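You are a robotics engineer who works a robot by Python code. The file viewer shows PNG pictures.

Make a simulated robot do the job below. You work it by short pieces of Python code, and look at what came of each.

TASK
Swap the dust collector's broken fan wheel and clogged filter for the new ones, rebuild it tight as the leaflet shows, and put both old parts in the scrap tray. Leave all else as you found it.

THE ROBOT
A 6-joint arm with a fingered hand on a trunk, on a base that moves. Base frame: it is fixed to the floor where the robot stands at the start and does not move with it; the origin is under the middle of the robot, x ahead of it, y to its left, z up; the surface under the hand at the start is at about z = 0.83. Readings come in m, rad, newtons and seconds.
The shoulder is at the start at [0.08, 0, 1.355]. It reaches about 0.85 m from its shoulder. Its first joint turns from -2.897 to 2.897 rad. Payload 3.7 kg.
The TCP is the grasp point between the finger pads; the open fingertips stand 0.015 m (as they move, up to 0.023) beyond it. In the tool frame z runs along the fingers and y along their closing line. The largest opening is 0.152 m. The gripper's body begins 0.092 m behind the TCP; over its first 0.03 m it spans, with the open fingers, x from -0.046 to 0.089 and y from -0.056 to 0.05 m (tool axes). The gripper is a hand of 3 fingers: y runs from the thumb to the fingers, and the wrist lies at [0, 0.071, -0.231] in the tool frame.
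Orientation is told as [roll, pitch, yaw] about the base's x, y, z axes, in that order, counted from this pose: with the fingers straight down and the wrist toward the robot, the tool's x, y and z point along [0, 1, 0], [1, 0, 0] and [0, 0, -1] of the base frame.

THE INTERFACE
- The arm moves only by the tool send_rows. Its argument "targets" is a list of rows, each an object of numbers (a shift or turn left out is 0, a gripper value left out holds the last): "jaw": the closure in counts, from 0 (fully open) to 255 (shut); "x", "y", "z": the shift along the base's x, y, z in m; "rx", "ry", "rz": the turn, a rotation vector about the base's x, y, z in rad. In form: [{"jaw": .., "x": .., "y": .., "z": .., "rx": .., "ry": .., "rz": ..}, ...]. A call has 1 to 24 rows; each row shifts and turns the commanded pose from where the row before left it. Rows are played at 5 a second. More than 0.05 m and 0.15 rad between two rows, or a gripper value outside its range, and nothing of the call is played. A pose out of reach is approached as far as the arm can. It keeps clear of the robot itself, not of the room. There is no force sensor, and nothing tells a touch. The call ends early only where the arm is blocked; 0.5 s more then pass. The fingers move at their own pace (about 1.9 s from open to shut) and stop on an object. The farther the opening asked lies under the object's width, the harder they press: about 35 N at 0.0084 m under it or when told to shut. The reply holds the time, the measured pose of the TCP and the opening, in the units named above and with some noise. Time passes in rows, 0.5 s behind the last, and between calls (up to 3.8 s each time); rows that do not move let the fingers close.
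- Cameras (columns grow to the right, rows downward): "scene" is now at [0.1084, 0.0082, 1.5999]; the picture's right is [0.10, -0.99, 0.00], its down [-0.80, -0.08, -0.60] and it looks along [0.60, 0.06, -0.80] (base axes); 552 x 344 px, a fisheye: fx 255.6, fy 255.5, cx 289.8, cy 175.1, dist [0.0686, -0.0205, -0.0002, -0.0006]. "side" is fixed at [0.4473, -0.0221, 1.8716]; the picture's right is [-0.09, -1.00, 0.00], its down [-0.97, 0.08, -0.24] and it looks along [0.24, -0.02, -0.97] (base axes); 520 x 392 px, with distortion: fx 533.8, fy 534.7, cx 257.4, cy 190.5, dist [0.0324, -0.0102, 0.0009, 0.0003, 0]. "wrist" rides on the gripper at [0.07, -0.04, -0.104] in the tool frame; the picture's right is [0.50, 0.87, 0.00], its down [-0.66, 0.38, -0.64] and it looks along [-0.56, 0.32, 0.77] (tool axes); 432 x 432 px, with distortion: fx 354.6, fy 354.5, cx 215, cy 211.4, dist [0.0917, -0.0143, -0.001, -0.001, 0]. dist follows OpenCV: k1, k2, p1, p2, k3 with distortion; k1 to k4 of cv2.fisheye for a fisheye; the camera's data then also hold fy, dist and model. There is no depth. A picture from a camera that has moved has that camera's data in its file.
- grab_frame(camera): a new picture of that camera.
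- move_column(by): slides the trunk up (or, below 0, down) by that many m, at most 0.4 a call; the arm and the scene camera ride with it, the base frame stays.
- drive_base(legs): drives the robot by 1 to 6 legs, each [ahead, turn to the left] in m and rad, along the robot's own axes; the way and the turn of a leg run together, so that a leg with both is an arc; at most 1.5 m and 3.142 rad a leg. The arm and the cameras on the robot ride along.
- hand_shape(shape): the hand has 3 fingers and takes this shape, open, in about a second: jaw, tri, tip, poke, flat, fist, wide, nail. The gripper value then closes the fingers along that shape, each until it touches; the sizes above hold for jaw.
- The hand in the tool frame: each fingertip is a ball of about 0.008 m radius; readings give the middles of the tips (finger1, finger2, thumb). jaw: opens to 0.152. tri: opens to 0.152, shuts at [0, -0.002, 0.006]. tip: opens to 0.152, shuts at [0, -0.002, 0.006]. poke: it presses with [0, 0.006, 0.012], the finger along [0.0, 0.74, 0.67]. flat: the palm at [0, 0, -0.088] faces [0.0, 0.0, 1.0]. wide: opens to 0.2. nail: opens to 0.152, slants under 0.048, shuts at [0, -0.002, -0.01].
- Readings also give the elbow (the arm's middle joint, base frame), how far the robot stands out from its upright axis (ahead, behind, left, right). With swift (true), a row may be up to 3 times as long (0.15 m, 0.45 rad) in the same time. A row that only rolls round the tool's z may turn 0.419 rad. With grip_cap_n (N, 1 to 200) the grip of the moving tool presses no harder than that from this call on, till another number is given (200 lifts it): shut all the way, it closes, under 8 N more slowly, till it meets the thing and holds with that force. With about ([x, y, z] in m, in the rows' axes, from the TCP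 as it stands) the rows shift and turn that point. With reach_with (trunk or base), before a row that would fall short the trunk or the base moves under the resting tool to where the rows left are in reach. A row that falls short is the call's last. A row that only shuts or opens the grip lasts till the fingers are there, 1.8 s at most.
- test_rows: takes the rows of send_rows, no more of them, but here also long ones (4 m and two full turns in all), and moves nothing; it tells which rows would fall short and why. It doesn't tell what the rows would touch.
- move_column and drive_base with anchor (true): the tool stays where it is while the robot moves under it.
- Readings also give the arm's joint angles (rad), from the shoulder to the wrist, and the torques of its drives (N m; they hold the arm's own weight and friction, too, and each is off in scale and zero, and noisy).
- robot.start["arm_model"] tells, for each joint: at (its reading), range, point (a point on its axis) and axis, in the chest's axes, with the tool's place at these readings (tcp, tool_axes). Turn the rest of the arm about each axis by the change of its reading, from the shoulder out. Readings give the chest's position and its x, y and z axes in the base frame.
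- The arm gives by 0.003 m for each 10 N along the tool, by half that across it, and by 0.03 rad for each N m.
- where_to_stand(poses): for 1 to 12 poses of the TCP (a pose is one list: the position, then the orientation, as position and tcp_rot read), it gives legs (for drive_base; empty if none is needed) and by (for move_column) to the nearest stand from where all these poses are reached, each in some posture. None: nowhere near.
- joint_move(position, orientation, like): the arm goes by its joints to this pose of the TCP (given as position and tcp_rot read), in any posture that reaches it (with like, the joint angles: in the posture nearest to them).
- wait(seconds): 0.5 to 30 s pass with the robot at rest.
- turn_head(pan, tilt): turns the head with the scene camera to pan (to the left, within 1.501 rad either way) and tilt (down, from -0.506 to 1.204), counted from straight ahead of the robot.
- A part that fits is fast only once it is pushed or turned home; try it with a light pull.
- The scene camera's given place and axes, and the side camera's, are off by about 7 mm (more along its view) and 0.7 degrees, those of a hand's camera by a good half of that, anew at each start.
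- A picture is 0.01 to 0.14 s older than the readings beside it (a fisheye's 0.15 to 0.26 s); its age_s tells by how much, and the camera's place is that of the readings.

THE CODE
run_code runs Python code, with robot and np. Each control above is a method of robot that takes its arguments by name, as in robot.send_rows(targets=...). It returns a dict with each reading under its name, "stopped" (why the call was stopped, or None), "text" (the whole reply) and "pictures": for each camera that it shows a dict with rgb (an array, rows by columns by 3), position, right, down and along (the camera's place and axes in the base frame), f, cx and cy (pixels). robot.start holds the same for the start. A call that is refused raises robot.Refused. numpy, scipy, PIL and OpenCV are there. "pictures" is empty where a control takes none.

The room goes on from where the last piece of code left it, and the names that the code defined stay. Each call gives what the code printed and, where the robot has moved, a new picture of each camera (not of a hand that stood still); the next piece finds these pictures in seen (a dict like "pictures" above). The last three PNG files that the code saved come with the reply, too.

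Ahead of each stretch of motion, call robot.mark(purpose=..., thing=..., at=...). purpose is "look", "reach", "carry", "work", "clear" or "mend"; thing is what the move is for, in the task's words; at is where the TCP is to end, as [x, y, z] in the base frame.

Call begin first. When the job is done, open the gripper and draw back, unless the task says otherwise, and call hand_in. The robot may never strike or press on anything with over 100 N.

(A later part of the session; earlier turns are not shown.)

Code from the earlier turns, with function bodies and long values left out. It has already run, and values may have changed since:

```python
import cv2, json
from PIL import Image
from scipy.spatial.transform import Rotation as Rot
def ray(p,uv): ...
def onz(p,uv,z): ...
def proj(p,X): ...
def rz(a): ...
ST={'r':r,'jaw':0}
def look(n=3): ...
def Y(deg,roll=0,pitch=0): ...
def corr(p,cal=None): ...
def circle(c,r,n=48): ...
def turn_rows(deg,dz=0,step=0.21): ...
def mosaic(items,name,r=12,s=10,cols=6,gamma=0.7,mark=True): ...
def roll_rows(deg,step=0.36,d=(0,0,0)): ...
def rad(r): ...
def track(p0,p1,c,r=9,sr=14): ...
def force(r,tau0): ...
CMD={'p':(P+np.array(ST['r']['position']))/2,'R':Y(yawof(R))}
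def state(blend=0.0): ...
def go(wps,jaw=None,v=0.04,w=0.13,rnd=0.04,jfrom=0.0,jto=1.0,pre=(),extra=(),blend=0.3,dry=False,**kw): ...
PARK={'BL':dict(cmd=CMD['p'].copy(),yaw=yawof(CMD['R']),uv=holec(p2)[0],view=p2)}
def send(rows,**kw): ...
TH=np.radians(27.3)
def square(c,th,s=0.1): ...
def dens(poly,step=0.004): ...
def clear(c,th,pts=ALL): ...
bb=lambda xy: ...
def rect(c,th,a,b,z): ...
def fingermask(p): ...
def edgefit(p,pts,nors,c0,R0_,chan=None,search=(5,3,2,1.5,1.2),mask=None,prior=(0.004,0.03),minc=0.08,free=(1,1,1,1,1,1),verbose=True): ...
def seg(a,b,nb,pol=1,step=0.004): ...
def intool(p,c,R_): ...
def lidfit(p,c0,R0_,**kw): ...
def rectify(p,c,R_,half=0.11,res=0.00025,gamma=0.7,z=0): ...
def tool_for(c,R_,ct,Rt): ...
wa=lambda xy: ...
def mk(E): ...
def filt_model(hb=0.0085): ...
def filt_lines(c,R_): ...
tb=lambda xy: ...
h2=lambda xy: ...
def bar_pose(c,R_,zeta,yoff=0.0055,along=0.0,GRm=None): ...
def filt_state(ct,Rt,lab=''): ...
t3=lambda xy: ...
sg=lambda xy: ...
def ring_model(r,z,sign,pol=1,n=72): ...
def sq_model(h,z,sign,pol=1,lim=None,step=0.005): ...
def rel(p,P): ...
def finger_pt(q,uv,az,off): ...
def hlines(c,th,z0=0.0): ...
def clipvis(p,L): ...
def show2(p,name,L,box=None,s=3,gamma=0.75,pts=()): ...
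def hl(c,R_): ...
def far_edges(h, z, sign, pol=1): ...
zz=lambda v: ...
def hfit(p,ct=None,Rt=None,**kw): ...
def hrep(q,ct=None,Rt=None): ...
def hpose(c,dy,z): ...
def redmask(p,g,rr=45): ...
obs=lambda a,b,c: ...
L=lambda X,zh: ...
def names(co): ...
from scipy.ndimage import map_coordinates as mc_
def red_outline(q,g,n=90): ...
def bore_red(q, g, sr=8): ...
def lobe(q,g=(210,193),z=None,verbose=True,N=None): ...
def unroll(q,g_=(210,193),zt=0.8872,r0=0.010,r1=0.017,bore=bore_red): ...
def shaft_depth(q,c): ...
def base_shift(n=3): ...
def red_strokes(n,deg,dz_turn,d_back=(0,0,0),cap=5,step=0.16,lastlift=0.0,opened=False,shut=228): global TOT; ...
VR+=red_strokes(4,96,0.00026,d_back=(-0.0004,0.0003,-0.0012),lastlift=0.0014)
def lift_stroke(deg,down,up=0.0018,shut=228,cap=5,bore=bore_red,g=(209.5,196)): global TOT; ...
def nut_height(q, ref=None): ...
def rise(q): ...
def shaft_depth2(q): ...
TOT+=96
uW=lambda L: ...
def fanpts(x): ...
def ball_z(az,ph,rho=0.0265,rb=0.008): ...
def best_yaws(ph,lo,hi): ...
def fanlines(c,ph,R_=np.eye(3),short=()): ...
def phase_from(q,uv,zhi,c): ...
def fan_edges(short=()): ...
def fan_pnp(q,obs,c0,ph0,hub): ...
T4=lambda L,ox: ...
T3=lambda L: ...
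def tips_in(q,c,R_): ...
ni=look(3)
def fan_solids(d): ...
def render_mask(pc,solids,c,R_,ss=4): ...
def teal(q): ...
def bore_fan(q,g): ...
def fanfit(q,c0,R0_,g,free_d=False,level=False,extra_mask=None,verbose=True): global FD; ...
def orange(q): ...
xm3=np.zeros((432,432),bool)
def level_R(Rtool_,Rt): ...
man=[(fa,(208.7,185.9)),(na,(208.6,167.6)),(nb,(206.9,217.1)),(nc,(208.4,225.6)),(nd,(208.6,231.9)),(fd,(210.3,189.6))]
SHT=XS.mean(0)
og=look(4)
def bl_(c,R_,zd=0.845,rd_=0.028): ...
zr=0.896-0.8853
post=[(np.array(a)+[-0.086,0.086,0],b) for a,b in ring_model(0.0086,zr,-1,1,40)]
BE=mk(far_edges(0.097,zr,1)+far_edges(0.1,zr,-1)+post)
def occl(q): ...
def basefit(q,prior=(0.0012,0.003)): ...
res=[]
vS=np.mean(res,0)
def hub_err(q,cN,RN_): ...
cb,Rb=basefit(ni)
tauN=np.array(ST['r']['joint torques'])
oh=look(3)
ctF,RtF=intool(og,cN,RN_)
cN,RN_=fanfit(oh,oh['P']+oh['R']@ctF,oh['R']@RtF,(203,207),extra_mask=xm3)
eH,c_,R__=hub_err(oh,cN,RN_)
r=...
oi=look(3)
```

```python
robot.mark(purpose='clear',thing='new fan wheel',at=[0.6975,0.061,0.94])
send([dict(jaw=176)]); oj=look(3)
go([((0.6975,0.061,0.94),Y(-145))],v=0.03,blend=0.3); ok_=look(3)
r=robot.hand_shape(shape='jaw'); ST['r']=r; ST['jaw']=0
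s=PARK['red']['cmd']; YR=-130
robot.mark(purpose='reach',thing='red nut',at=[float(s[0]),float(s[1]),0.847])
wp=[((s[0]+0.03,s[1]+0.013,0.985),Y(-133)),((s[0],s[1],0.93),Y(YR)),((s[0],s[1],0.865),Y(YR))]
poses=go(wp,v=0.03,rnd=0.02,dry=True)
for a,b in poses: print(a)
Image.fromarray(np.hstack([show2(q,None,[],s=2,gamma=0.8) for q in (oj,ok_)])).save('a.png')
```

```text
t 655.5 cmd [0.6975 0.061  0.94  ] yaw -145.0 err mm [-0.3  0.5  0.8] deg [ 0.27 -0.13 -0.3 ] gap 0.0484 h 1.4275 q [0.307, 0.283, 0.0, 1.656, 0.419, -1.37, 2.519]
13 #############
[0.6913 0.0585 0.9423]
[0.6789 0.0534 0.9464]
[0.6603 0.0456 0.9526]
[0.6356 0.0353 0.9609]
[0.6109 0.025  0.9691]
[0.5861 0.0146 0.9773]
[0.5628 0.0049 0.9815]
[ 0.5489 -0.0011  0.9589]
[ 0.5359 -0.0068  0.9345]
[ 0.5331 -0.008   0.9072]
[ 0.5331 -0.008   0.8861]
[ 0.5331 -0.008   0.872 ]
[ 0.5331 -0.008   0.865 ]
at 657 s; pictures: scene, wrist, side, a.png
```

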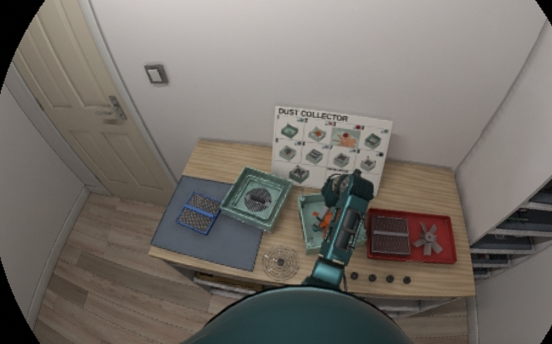

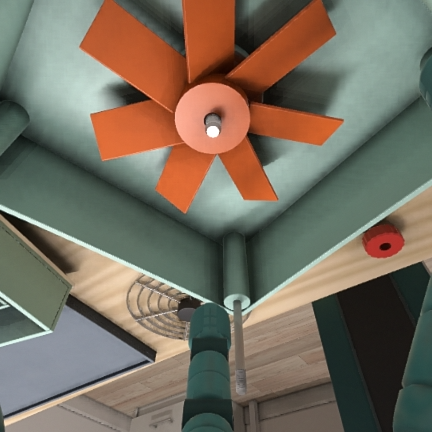

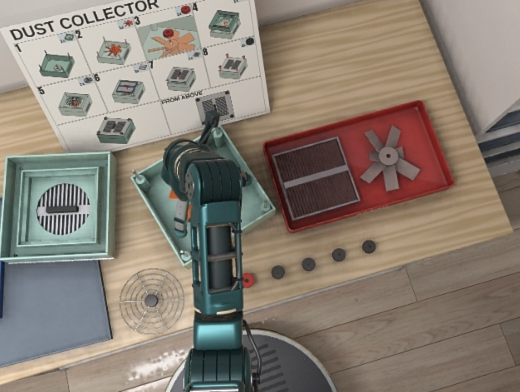

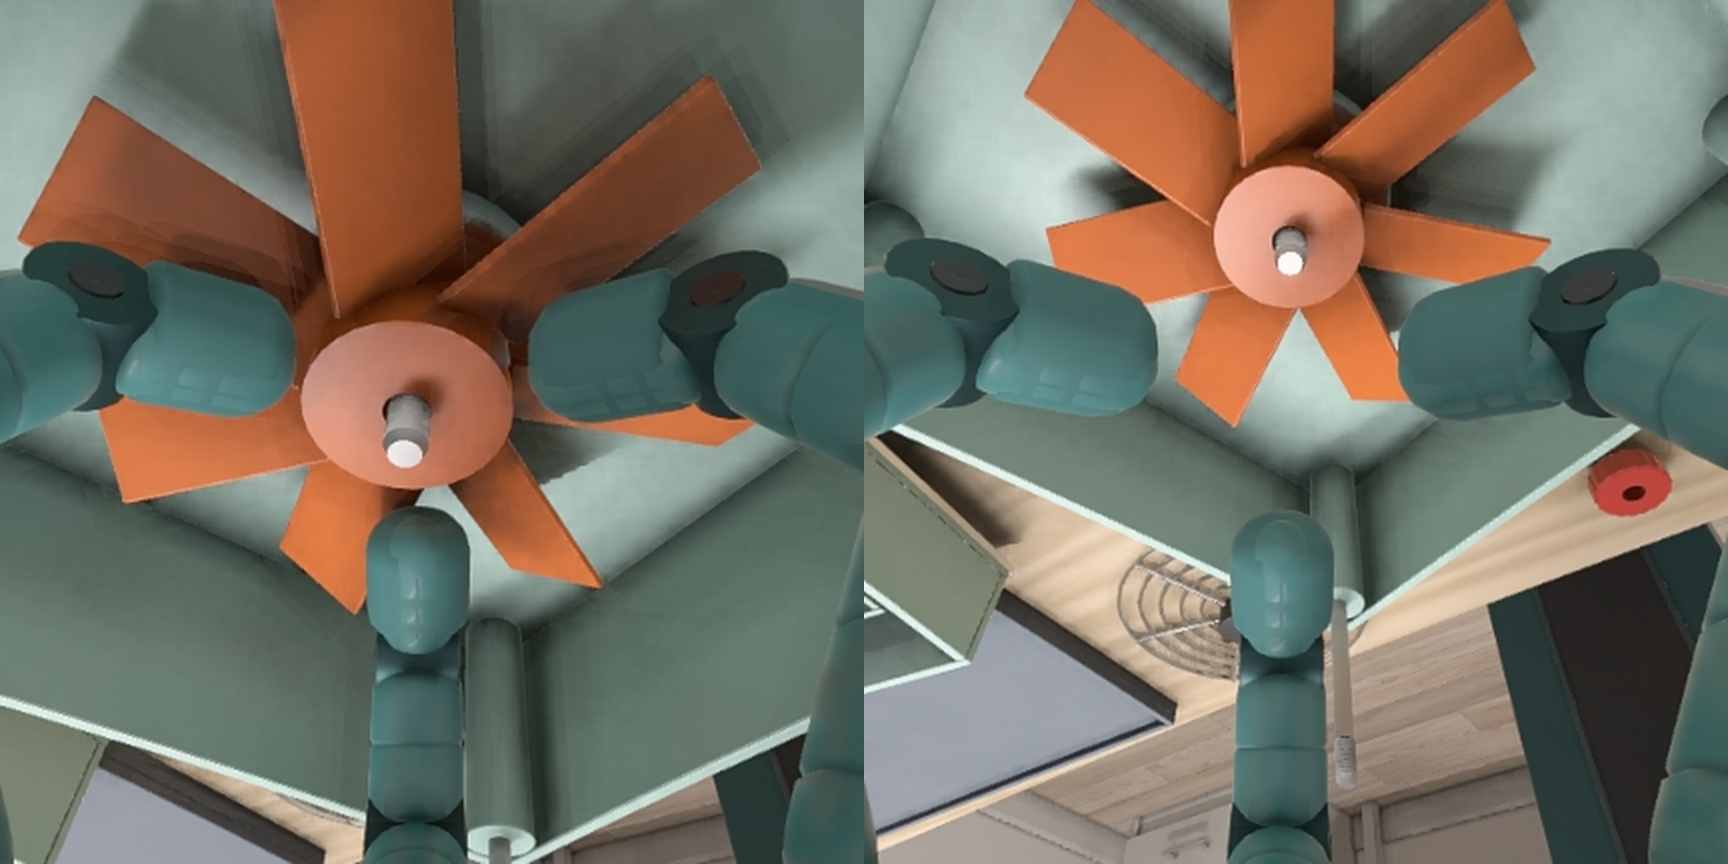

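```python
wp=[((s[0]+0.015,s[1]+0.006,0.945),Y(-131)),((s[0],s[1],0.91),Y(YR)),((s[0],s[1],0.858),Y(YR))]
go(wp,v=0.032,rnd=0.016,jaw=184,jfrom=0.0,jto=0.01,blend=0)
q=look(3); c,_=bore_red(q,(209,178)); zt=PARK['red']['cmd'][2]-0.0085
o1=onz(corr(q),c,q['P'][2]-(CMD['p'][2]-zt))-q['P']; print(c,o1*1000,rad(ST['r']))
assert np.hypot(*o1[:2])<0.004
go([((CMD['p'][0]+0.7*o1[0],CMD['p'][1]+0.7*o1[1],0.8467),Y(YR))],v=0.008,blend=0); q1=look(2); print(bore_red(q1,(209,196)),rad(ST['r']))
r=send([dict(jaw=228)],grip_cap_n=5); q2=look(3); print(bore_red(q2,(209,196)),rad(r))
mosaic([('',q1,(209,190)),('',q2,(209,190))],'a.png',r=60,s=4,cols=2,gamma=0.6)
```

```text
t 659.2 cmd [ 0.5331 -0.008   0.858 ] yaw -130.0 err mm [ 0.1  0.7 -0.9] deg [ 0.04  0.11 -0.01] gap 0.0435 h 1.4275 q [0.668, -0.127, 0.0, 1.845, 0.668, -1.506, 1.88]
[211.9971 180.1257] [ -2.3147  -0.4615 -18.0029] (array([0.0279, 0.0281, 0.0307]), array([0.005 , 0.0063, 0.0066]))
t 660.1 cmd [ 0.5315 -0.0083  0.8467] yaw -130.0 err mm [0.7 0.8 1. ] deg [0.07 0.04 0.01] gap 0.0426 h 1.4275 q [0.674, -0.131, 0.0, 1.81, 0.672, -1.478, 1.852]
(array([209.7818, 193.8378]), array([10.9221,  8.7427])) (array([0.0289, 0.0287, 0.0289]), array([0.0063, 0.0061, 0.0062]))
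(array([210.4472, 197.4465]), array([10.7498,  8.6994])) (array([0.0193, 0.0202, 0.0187]), array([0.006 , 0.0059, 0.0057]))
at 661 s; pictures: scene, wrist, side, a.png
```

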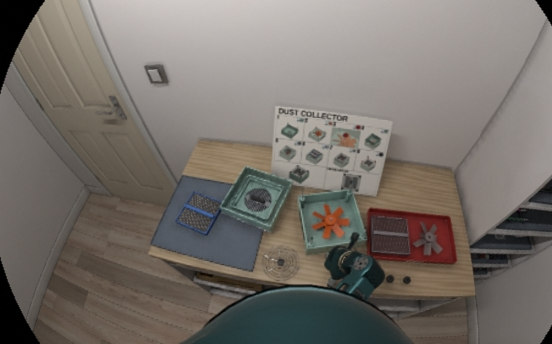

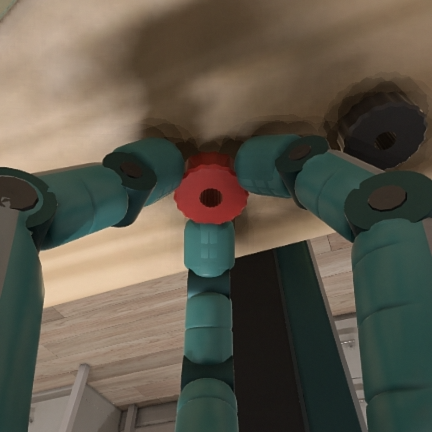

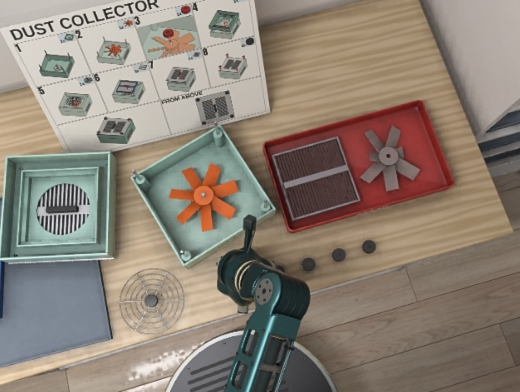

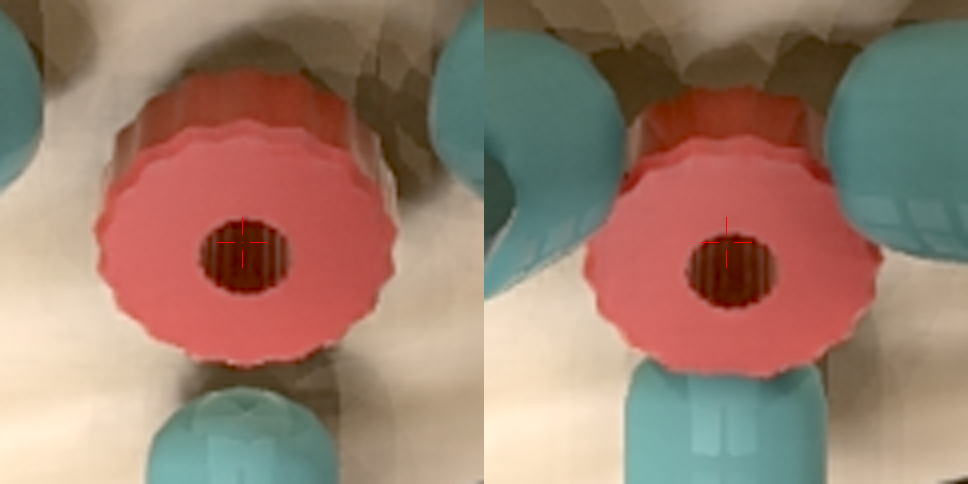

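```python
robot.mark(purpose='carry',thing='red nut, onto the shaft',at=[0.6972,0.0612,0.898])
c0=CMD['p']
wp=[((c0[0],c0[1],0.90),Y(-129)),((c0[0]+0.012,c0[1]+0.005,0.943),Y(-122)),((0.68,0.054,0.945),Y(-76)),((0.6972,0.0612,0.93),Y(-68))]
go(wp,v=0.032,rnd=0.016,blend=0); q=look(4); cb_,ab=bore_red(q,(210,197)); print(cb_,ab,rad(ST['r']))
show2(q,'a.png',[circle(SHT,0.0032),circle((SHT[0],SHT[1],0.874),0.019)],box=(130,70,290,250),s=6,gamma=0.7);
```

```text
model says #########.....
t 664.3 cmd [0.6972 0.0612 0.93  ] yaw -68.0 err mm [-1.   0.9  1.2] deg [-0.01  0.15  0.26] gap 0.0245 h 1.4275 q [0.349, 0.55, 0.0, 1.178, 0.675, -2.002, 1.29]
[209.9541 197.8695] [10.3446  8.686 ] (array([0.0193, 0.0202, 0.0187]), array([0.006 , 0.0059, 0.0057]))
at 664 s; pictures: scene, wrist, side, a.png
```

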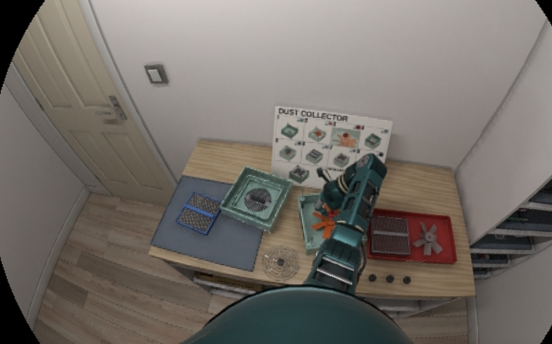

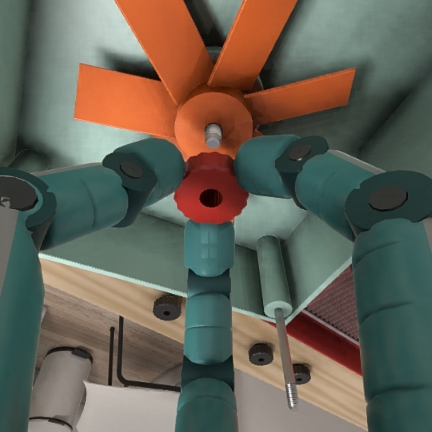

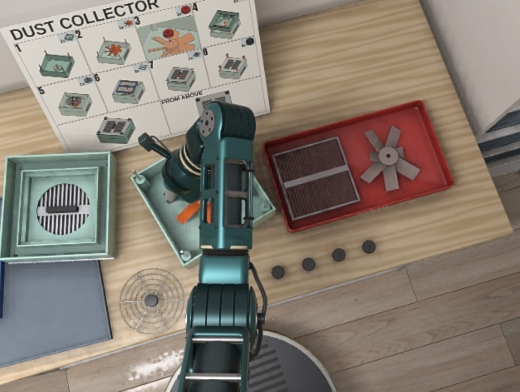

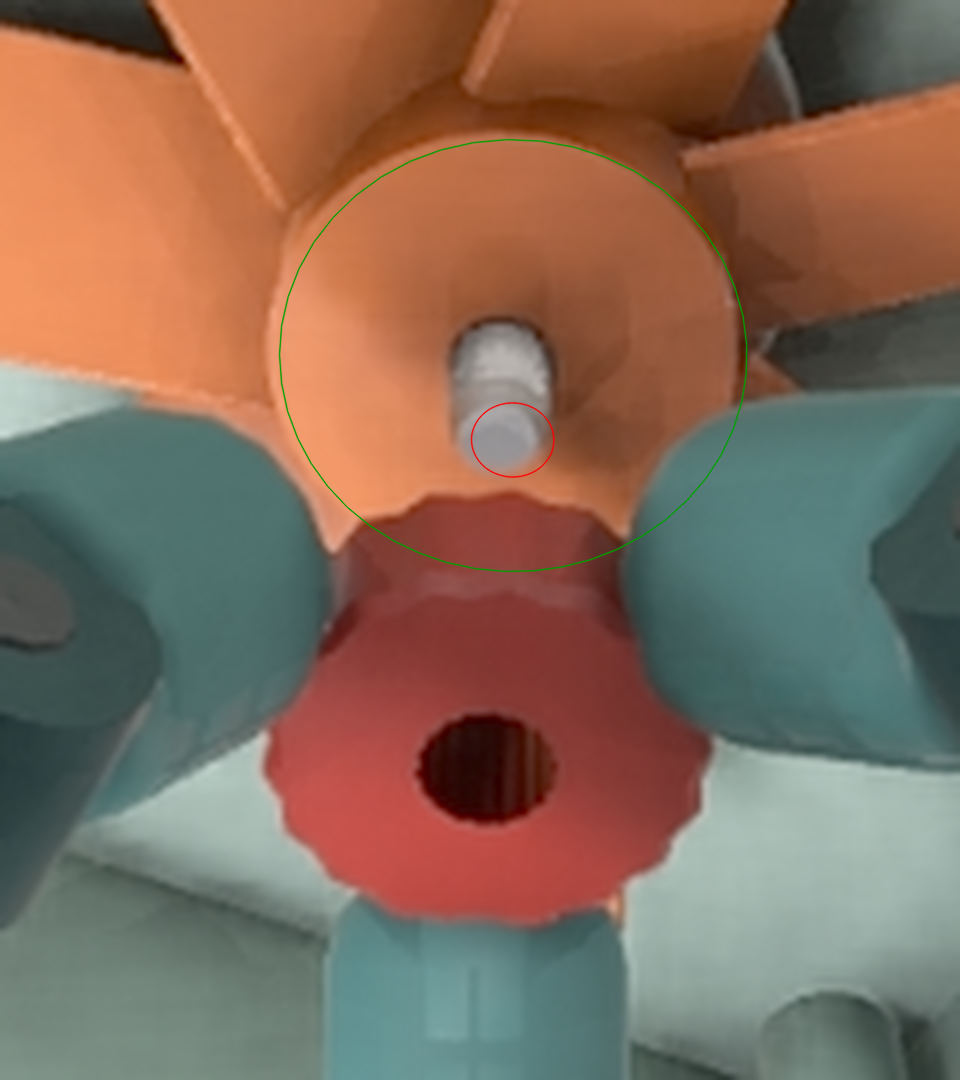

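```python
def hubfit(q,c0):
    # near half of the hub's top edge
    E=[e for e in ring_model(0.0192,0,-1,1,120) if np.array(e[0])[:2]@(q['position'][:2]-q['P'][:2])/0.0192/0.08>0.25]
    f=q['fl']; m=((f[...,1]>f[...,0]*1.1))|((f[...,0]>2.0*f[...,1])&(f[...,2]>0.85*f[...,1])); m=cv2.dilate(m.astype(np.uint8),np.ones((3,3)))>0
    return edgefit(q,*mk(E),np.array(c0,float),np.eye(3),chan=np.log(f[...,0]+8),mask=m,search=(4,2,1.5),free=(1,1,0,0,0,0),minc=0.02,verbose=False)[0]
sX=onz(corr(q),(213.2,143.1),0.8853); nX=onz(corr(q),cb_,q['P'][2]-0.0058); hX=hubfit(q,(sX[0],sX[1],0.874)); print('shaft',sX,'nut',nX,'hub',hX,q['P']); HS=sX-hX; d=sX-nX
go([((CMD['p'][0]+0.6*d[0],CMD['p'][1]+0.6*d[1],0.9055),Y(-68))],v=0.012,blend=0); q1=look(4); cb_,ab=bore_red(q1,(210,197))
nX=onz(corr(q1),cb_,q1['P'][2]-0.0058); hX=hubfit(q1,(sX[0],sX[1],0.874)); print('nut',nX,'shaft by hub',hX+HS,'off mm',(hX+HS-nX)*1000)
show2(q1,'a.png',[circle(hX,0.0192)],box=(130,70,290,250),s=6,gamma=0.7);
```

```text
shaft [0.6973 0.062  0.8853] nut [0.6956 0.0613 0.9251] hub [0.6976 0.0624 0.874 ] [0.6967 0.063  0.9309]
t 665.2 cmd [0.6982 0.0616 0.9055] yaw -68.0 err mm [-0.5 -0.2 -0. ] deg [-0.06  0.24  0.2 ] gap 0.0245 h 1.4275 q [0.347, 0.555, 0.0, 1.072, 0.649, -1.922, 1.225]
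nut [0.6966 0.0592 0.9   ] shaft by hub [0.6988 0.0612 0.8853] off mm [  2.1367   1.9398 -14.7445]
at 665 s; pictures: scene, wrist, side, a.png
```

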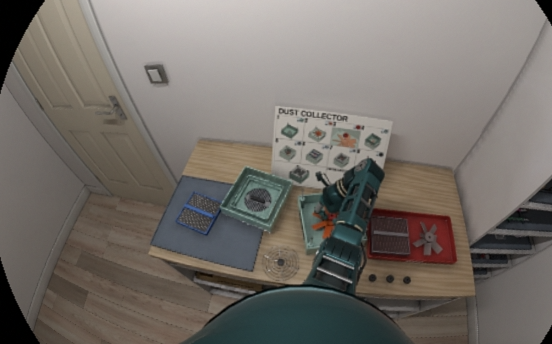

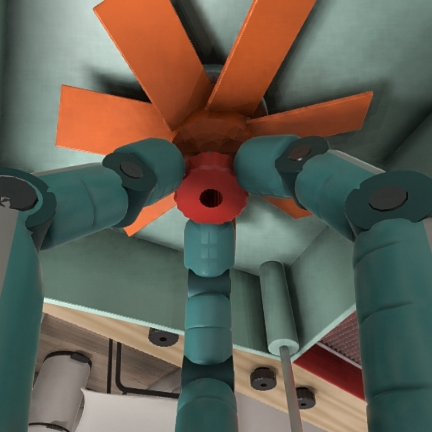

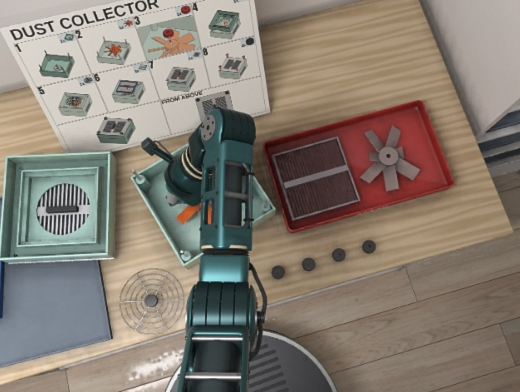

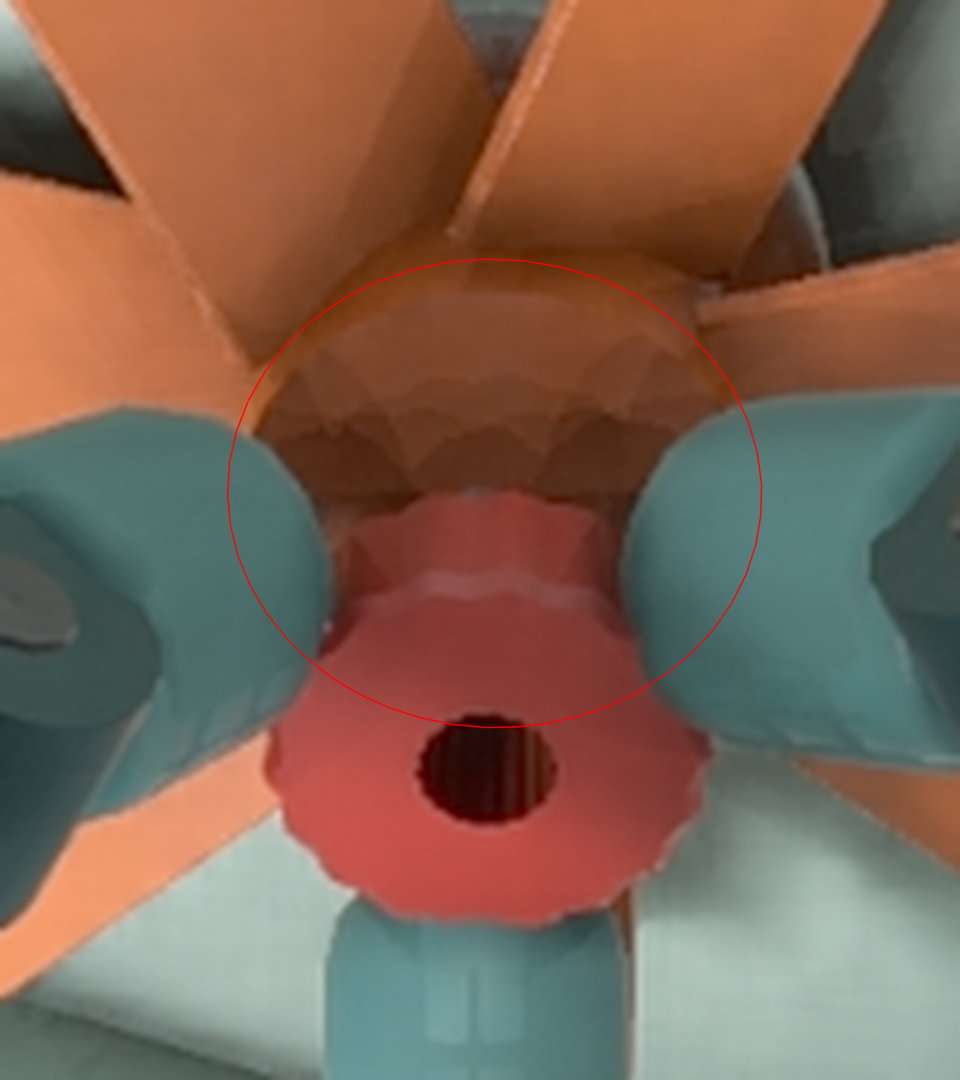

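```python
def hubfit(q,c0,ch=None):
    E=[e for e in ring_model(0.0192,0,-1,1,160) if np.array(e[0])[:2]@(q['position'][:2]-q['P'][:2])/0.0192/0.08>0.45]
    f=q['fl']; ch=np.log(f[...,2]+6)-np.log(f[...,0]+6) if ch is None else ch
    m=cv2.dilate((f[...,1]>f[...,0]*1.1).astype(np.uint8),np.ones((5,5)))>0
    return edgefit(q,*mk(E),np.array(c0,float),np.eye(3),chan=ch,mask=m,search=(3,2,1.5),free=(1,1,0,0,0,0),minc=0.02,verbose=False)[0]
def nut_outline_c(q):
    c,_=bore_red(q,(210,197)); f=q['fl']; ch=np.log((f[...,0]+8)/(f[...,1]+8))-0.0; out=[]
    return c
hA=hubfit(q,onz(corr(q),(213.3,130.3),0.874)); hB=hubfit(q1,onz(corr(q1),(210.5,158),0.874)); print(hA,sX,hB)
HS=sX-hA; pc1=corr(q1)
print('shaft axis in picture at the height of the nut top',[ (z,proj(pc1,(*(hB+HS)[:2],z)).round(1)) for z in (0.9,0.901,0.902)],q1['P'])
# same measure with the nut on the thread (old fan)
for i in (9,12,13,14):
    qq=VR[i]; print(i,bore_red(qq,(209,195))[0].round(1),qq['P'],[track(qq,q1,c,r=9,sr=16)[0].round(1)-c for c in [(285,358),(264,386),(162,346)]])
show2(q1,'a.png',[circle(hB,0.0192),circle((*(hB+HS)[:2],0.874),0.0038),circle((*(hB+HS)[:2],0.901),0.0043)],box=(130,70,290,250),s=6,gamma=0.7);
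```

```text
[0.6975 0.0624 0.874 ] [0.6973 0.062  0.8853] [0.6977 0.0599 0.874 ]
shaft axis in picture at the height of the nut top [(0.9, array([211.5, 196.2])), (0.901, array([211.4, 197.8])), (0.902, array([211.4, 199.4]))] [0.6976 0.061  0.9058]
9 [208.  196.3] [0.698  0.0602 0.8967] [array([ -1.2, -14.1]), array([ -0.1, -10. ]), array([ 14.9, -12.2])]
12 [208.4 195. ] [0.6966 0.0609 0.8984] [array([ -0.7, -11.7]), array([ 0.4, -8.3]), array([ -4. , -13.7])]
13 [209.  195.1] [0.6971 0.0608 0.8985] [array([ -3.4, -10.2]), array([-3.2, -7.6]), array([12.5, -8.2])]
14 [209.6 193.4] [0.697  0.06   0.8989] [array([-1.6, -8.7]), array([-0.4, -6.4]), array([ 4., -8.])]
at 665 s; pictures: a.png
```

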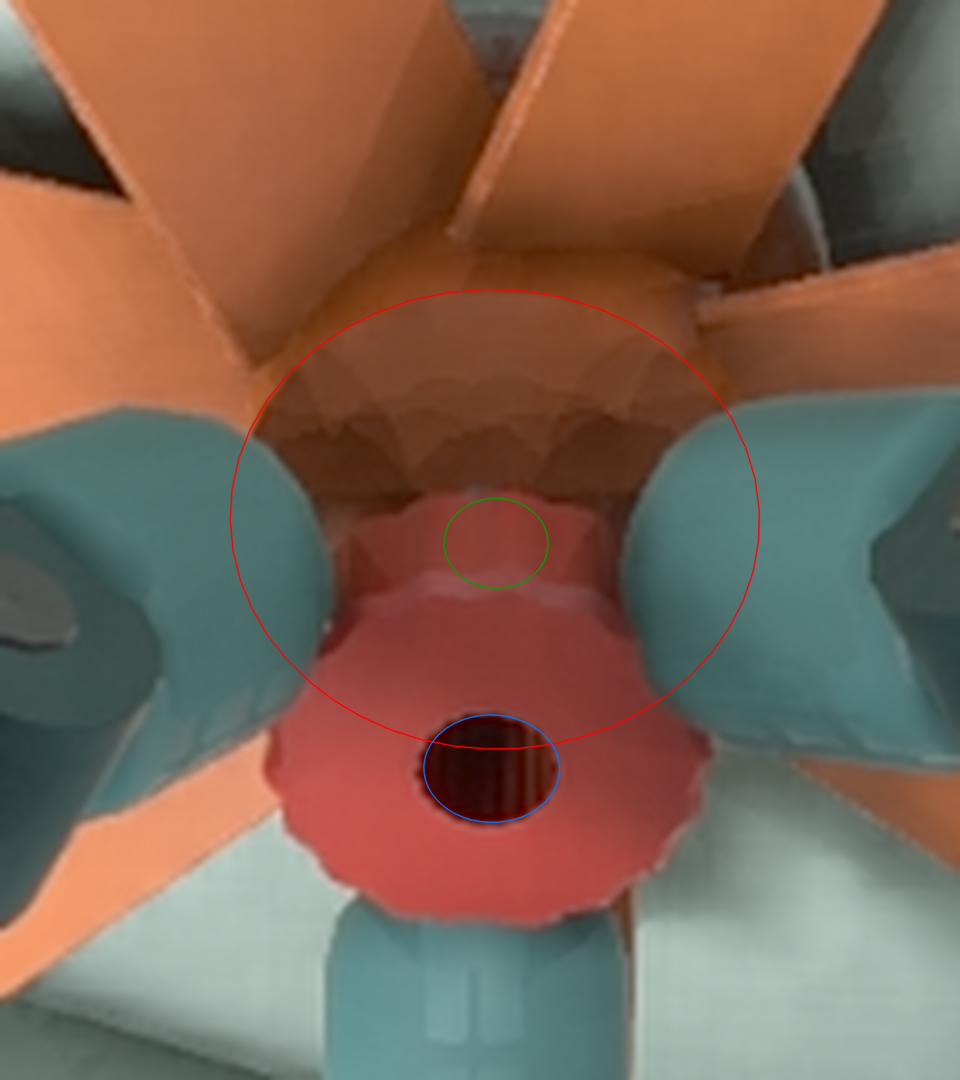

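```python
tauN=np.array(ST['r']['joint torques'])
r=send([dict(z=-0.002),dict(z=-0.003),dict(z=-0.0025),dict(z=-0.0015),dict(z=-0.001)]); state(); q2=look(3); print(force(r,tauN)[0],rad(r),bore_red(q2,(210,198)),base_shift())
mosaic([('',q1,(209,175)),('',q2,(209,175)),('on thread',VR[13],(209,175))],'a.png',r=60,s=4,cols=3,gamma=0.55,mark=False)
```

```text
t 666.7 cmd [0.6982 0.0616 0.8955] yaw -68.0 err mm [-0.8  0.6  1.5] deg [-0.08  0.11  0.18] gap 0.0249 h 1.428 q [0.347, 0.559, 0.0, 1.033, 0.642, -1.892, 1.204]
[ 0.7695  1.0319 -1.5529] (array([0.0193, 0.0198, 0.0196]), array([0.006 , 0.005 , 0.0048])) (array([210.4385, 199.992 ]), array([10.6386,  8.8059])) (array([-0.02, -0.01]), array([-0.02,  0.  ]))
at 667 s; pictures: scene, wrist, side, a.png
```

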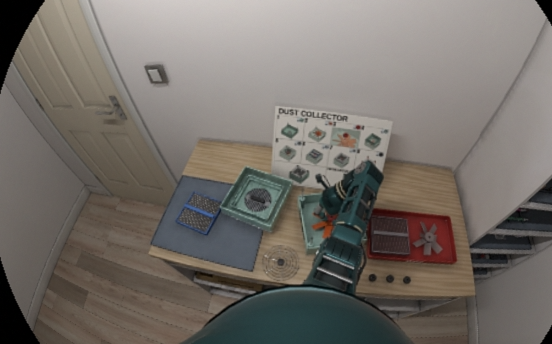

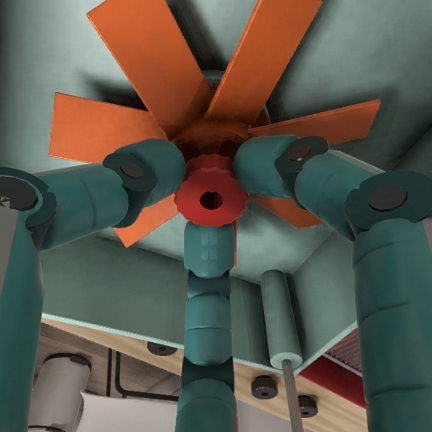

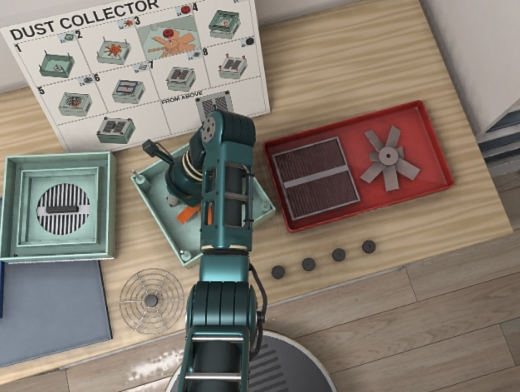

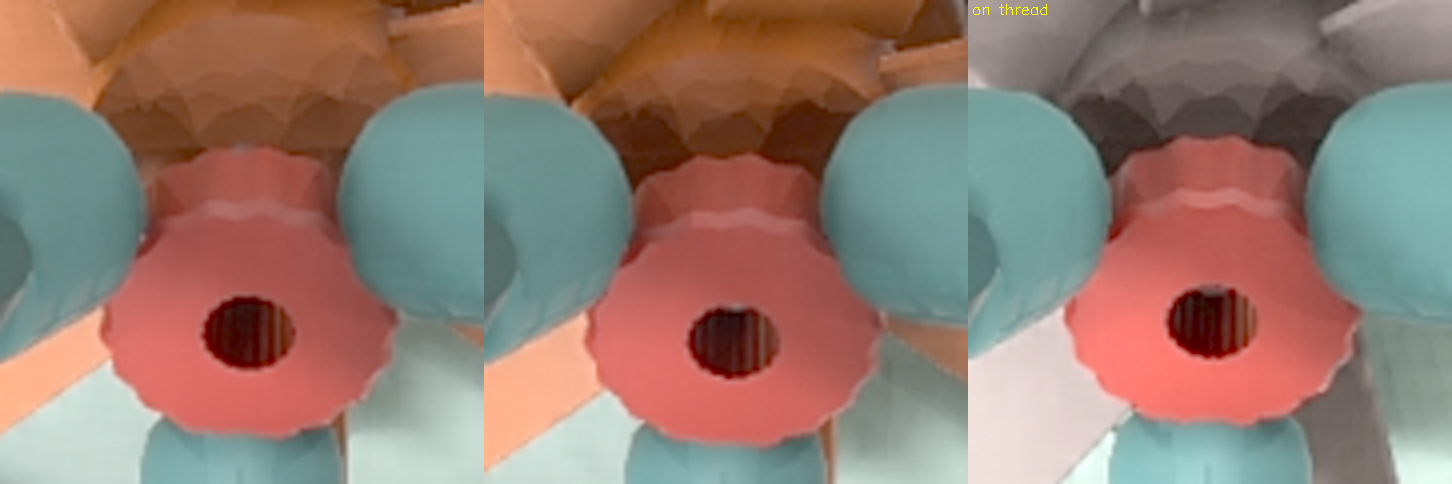

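```python
robot.mark(purpose='work',thing='red nut: screw on tight',at=[0.698,0.0613,0.8938])
def depth3(q,c):
    f=q['fl']; ys=np.arange(-11,13,0.05); G=f[...,2].astype(np.float32); Rr=f[...,0].astype(np.float32)
    v=np.mean([mc_(G,[c[1]+ys,c[0]+dx+0*ys],order=3) for dx in (-1,0,1)],0); w=np.mean([mc_(Rr,[c[1]+ys,c[0]+dx+0*ys],order=3) for dx in (-1,0,1)],0)
    i0=np.argmin(np.where((ys>3)&(ys<7),v,1e9)); hi=v[(ys>-9)&(ys<3)].max(); k=np.where(v[:i0]>(v[i0]+hi)/2)[0][-1]; k2=i0+np.where(w[i0:]>(w[i0]+w[-10:].mean())/2)[0][0]
    return round(float(ys[k2]-ys[k]),2)
def lobe_phase(q,c,zt,N=18,r0=0.0128,r1=0.0146):
    # phase of the rim's lobes in the tool's own frame, from the near rim
    pc=corr(q); Xc=onz(pc,c,zt); a0=np.arctan2(*(q['position']-q['P'])[[1,0]]); A=a0+np.radians(np.arange(-40,40,0.5)); out=0
    G=q['fl'].astype(np.float32); ch=np.log(G[...,0]+8)-np.log(G[...,1]+8)
    rr=np.linspace(0.0125,0.0165,41); P_=Xc+np.stack([np.outer(np.cos(A),rr),np.outer(np.sin(A),rr),np.full((len(A),41),-0.0105)],-1); u=proj(pc,P_.reshape(-1,3))
    I=mc_(np.log(G[...,2]+8)-np.log(G[...,1]+8),[u[:,1],u[:,0]],order=1).reshape(len(A),41).mean(1); I=I-np.polyval(np.polyfit(A-a0,I,3),A-a0)
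    z=(I*np.exp(-1j*N*(A-a0))).sum(); return round(float(np.degrees(-np.angle(z))/N%(360/N)),1)
def rep_red(r):
    q=look(3); c,s=bore_red(q,(209.5,197)); e=((q['P']+np.array(r['position']))/2-CMD['p'])*1000; bs=base_shift(); q['tau']=np.array(r['joint torques'])
    try: sd=depth3(q,c)
    except Exception: sd=None
    print('TOT',TOT,'t',r['t'],'z %.4f'%CMD['p'][2],'nut',c.round(1),'depth',sd,'lobe',lobe_phase(q,c,q['P'][2]-0.0055),'rad',rad(r)[0],'err',e.round(1),'tau',r['joint torques'],'base',bs)
    bad=bool(r['stopped']) or abs(c[0]-210)>6 or abs(c[1]-197)>7 or np.ptp(rad(r)[0])>0.005 or np.hypot(*e[:2])>3.2 or np.abs(bs[0]).max()>0.6
    return q,sd,bad
def red_on(n,deg=96,dz=-0.00026,d_back=(0,0,0),cap=5,stop_depth=0):
    global TOT
    for i in range(n):
        rows=[dict(jaw=186)]+roll_rows(deg,0.3,d=d_back if i==0 else (0,0,0))+[dict(z=0.0),dict(jaw=228)]+turn_rows(-deg,dz,0.16)
        r=send(rows,grip_cap_n=cap); TOT+=deg; q,sd,bad=rep_red(r); VT.append(q)
        if bad or (sd is not None and sd<stop_depth): print('CHECK'); break
t=turn_rows(-96,-0.0003,0.14); t[0]['x']=-0.0002; t[0]['y']=-0.0002
r=send(t); TOT=96; q,sd,bad=rep_red(r); VT=[q]
if not bad: red_on(2,d_back=(0,0,0.0008))
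mosaic([(str(i),q_,bore_red(q_,(209.5,197))[0]) for i,q_ in enumerate(VT)],'b.png',r=52,s=5,cols=3,gamma=0.6,mark=False)
```

```text
TOT 96 t 669.8 z 0.8952 nut [210.8 199.2] depth 17.7 lobe 0.2 rad [0.0194 0.0198 0.0196] err [0.3 0.9 1. ] tau [-0.33, 7.42, -0.13, 3.29, 0.24, 0.41, -0.09] base (array([-0.02, -0.01]), array([-0.03,  0.06]))
TOT 192 t 676.1 z 0.8957 nut [210.3 200. ] depth 17.9 lobe 1.4 rad [0.02   0.0198 0.0196] err [ 1.  -0.   0.5] tau [-0.93, 6.78, -0.27, 4.48, 0.38, 0.2, 0.13] base (array([-0.01, -0.02]), array([-0.04,  0.06]))
TOT 288 t 682.5 z 0.8954 nut [210.6 199.5] depth 17.6 lobe 2.2 rad [0.02   0.02   0.0196] err [1.7 0.3 0.7] tau [-0.61, 7.21, -0.16, 4.25, 0.33, 0.24, 0.09] base (array([-0.02, -0.01]), array([-0.05,  0.08]))
at 682 s; pictures: scene, wrist, side, b.png
```

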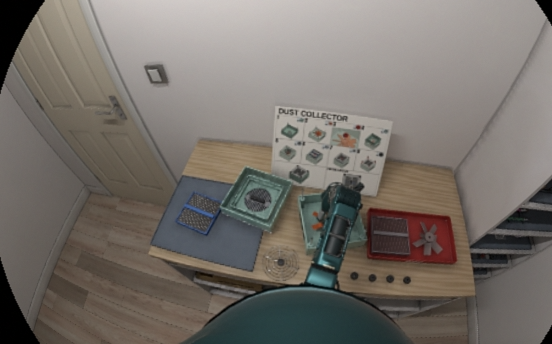

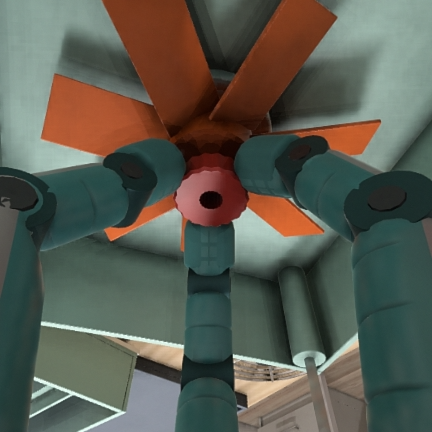

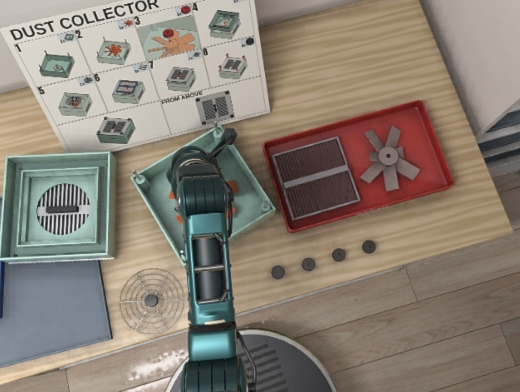

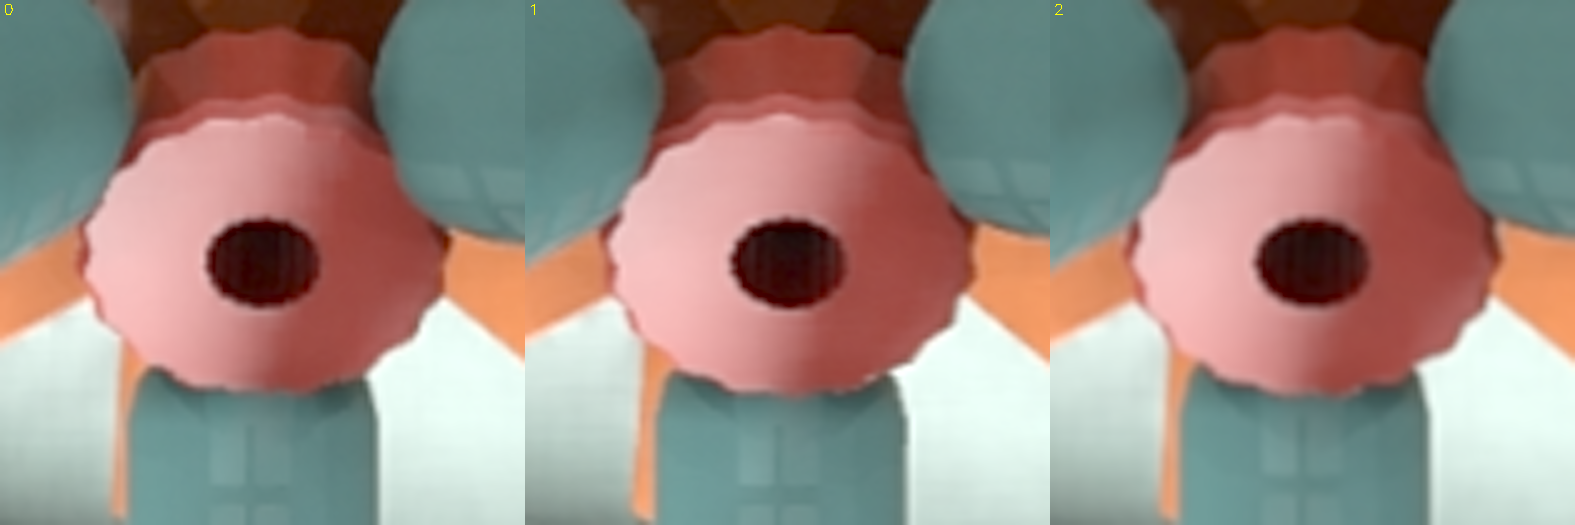

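```python
r=send([dict(jaw=186)]); qo=look(3)
r=send(roll_rows(96,0.3,d=(-0.0005,-0.0003,0))); state(); qp=look(3); print(bore_red(qo,(210,199)),bore_red(qp,(210,199)))
mosaic([('',qo,(209,180)),('',qp,(209,180)),('start',q2,(209,180))],'a.png',r=58,s=5,cols=3,gamma=0.5,mark=False)
```

```text
t 685.5 cmd [0.6975 0.0611 0.8954] yaw -68.0 err mm [-1.1  0.5  1.1] deg [-0.09  0.06 -0.03] gap 0.0416 h 1.4285 q [0.347, 0.552, 0.0, 1.042, 0.644, -1.892, 1.206]
(array([210.0738, 198.2905]), array([11.1111,  8.7475])) (array([212.1295, 199.9613]), array([10.9069,  8.8465]))
at 685 s; pictures: scene, wrist, side, a.png
```

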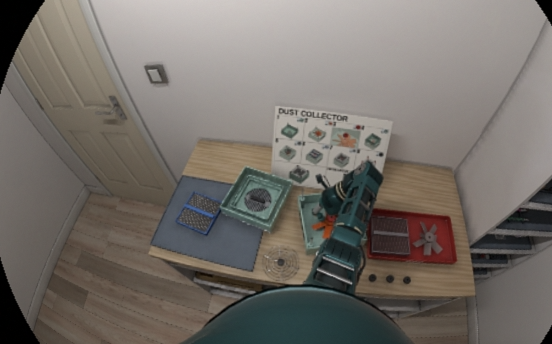

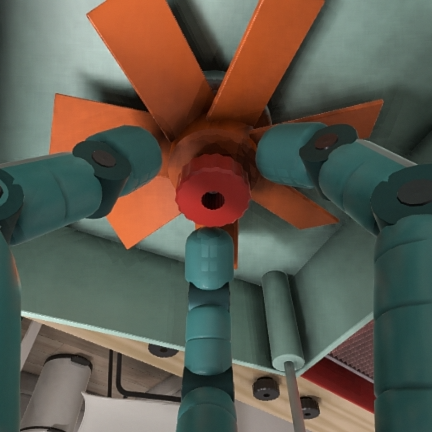

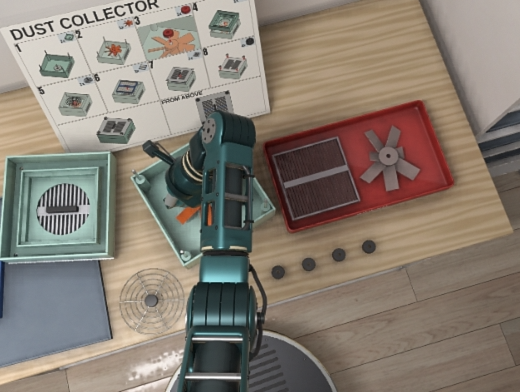

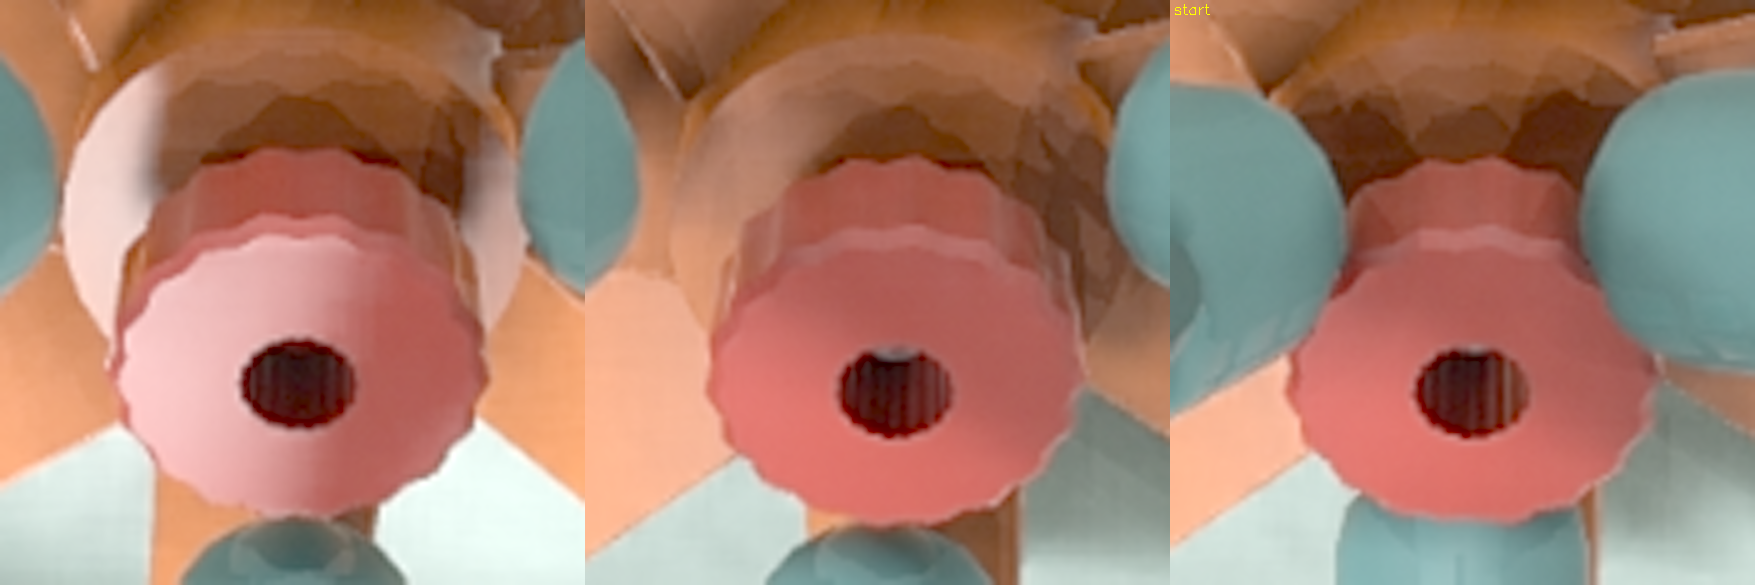

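```python
tauN=np.array(ST['r']['joint torques'])
r=send([dict(x=0.0004,y=-0.0001),dict(jaw=228),dict(z=-0.001),dict(z=-0.001)],grip_cap_n=6); qa=look(3); print(force(r,tauN)[0],bore_red(qa,(210,200)),depth3(qa,bore_red(qa,(210,200))[0]))
r=send(turn_rows(-96,-0.0004,0.14)); TOT+=96; q,sd,bad=rep_red(r); VT.append(q)
mosaic([('pressed',qa,(209,180)),('before',VT[-2],(209,180)),('after',q,(209,180))],'a.png',r=58,s=5,cols=3,gamma=0.5,mark=False)
```

```text
[ 0.8257  0.2872 -1.6142] (array([209.2222, 201.7896]), array([10.7916,  8.6853])) 6.65
TOT 384 t 689.9 z 0.8930 nut [209.9 201.6] depth 18.05 lobe 19.6 rad [0.0194 0.0211 0.0191] err [0.9 0.3 1.1] tau [-0.07, 6.75, -0.22, 4.26, 0.04, 0.48, 0.04] base (array([-0.02, -0.02]), array([-0.04,  0.08]))
at 690 s; pictures: scene, wrist, side, a.png
```

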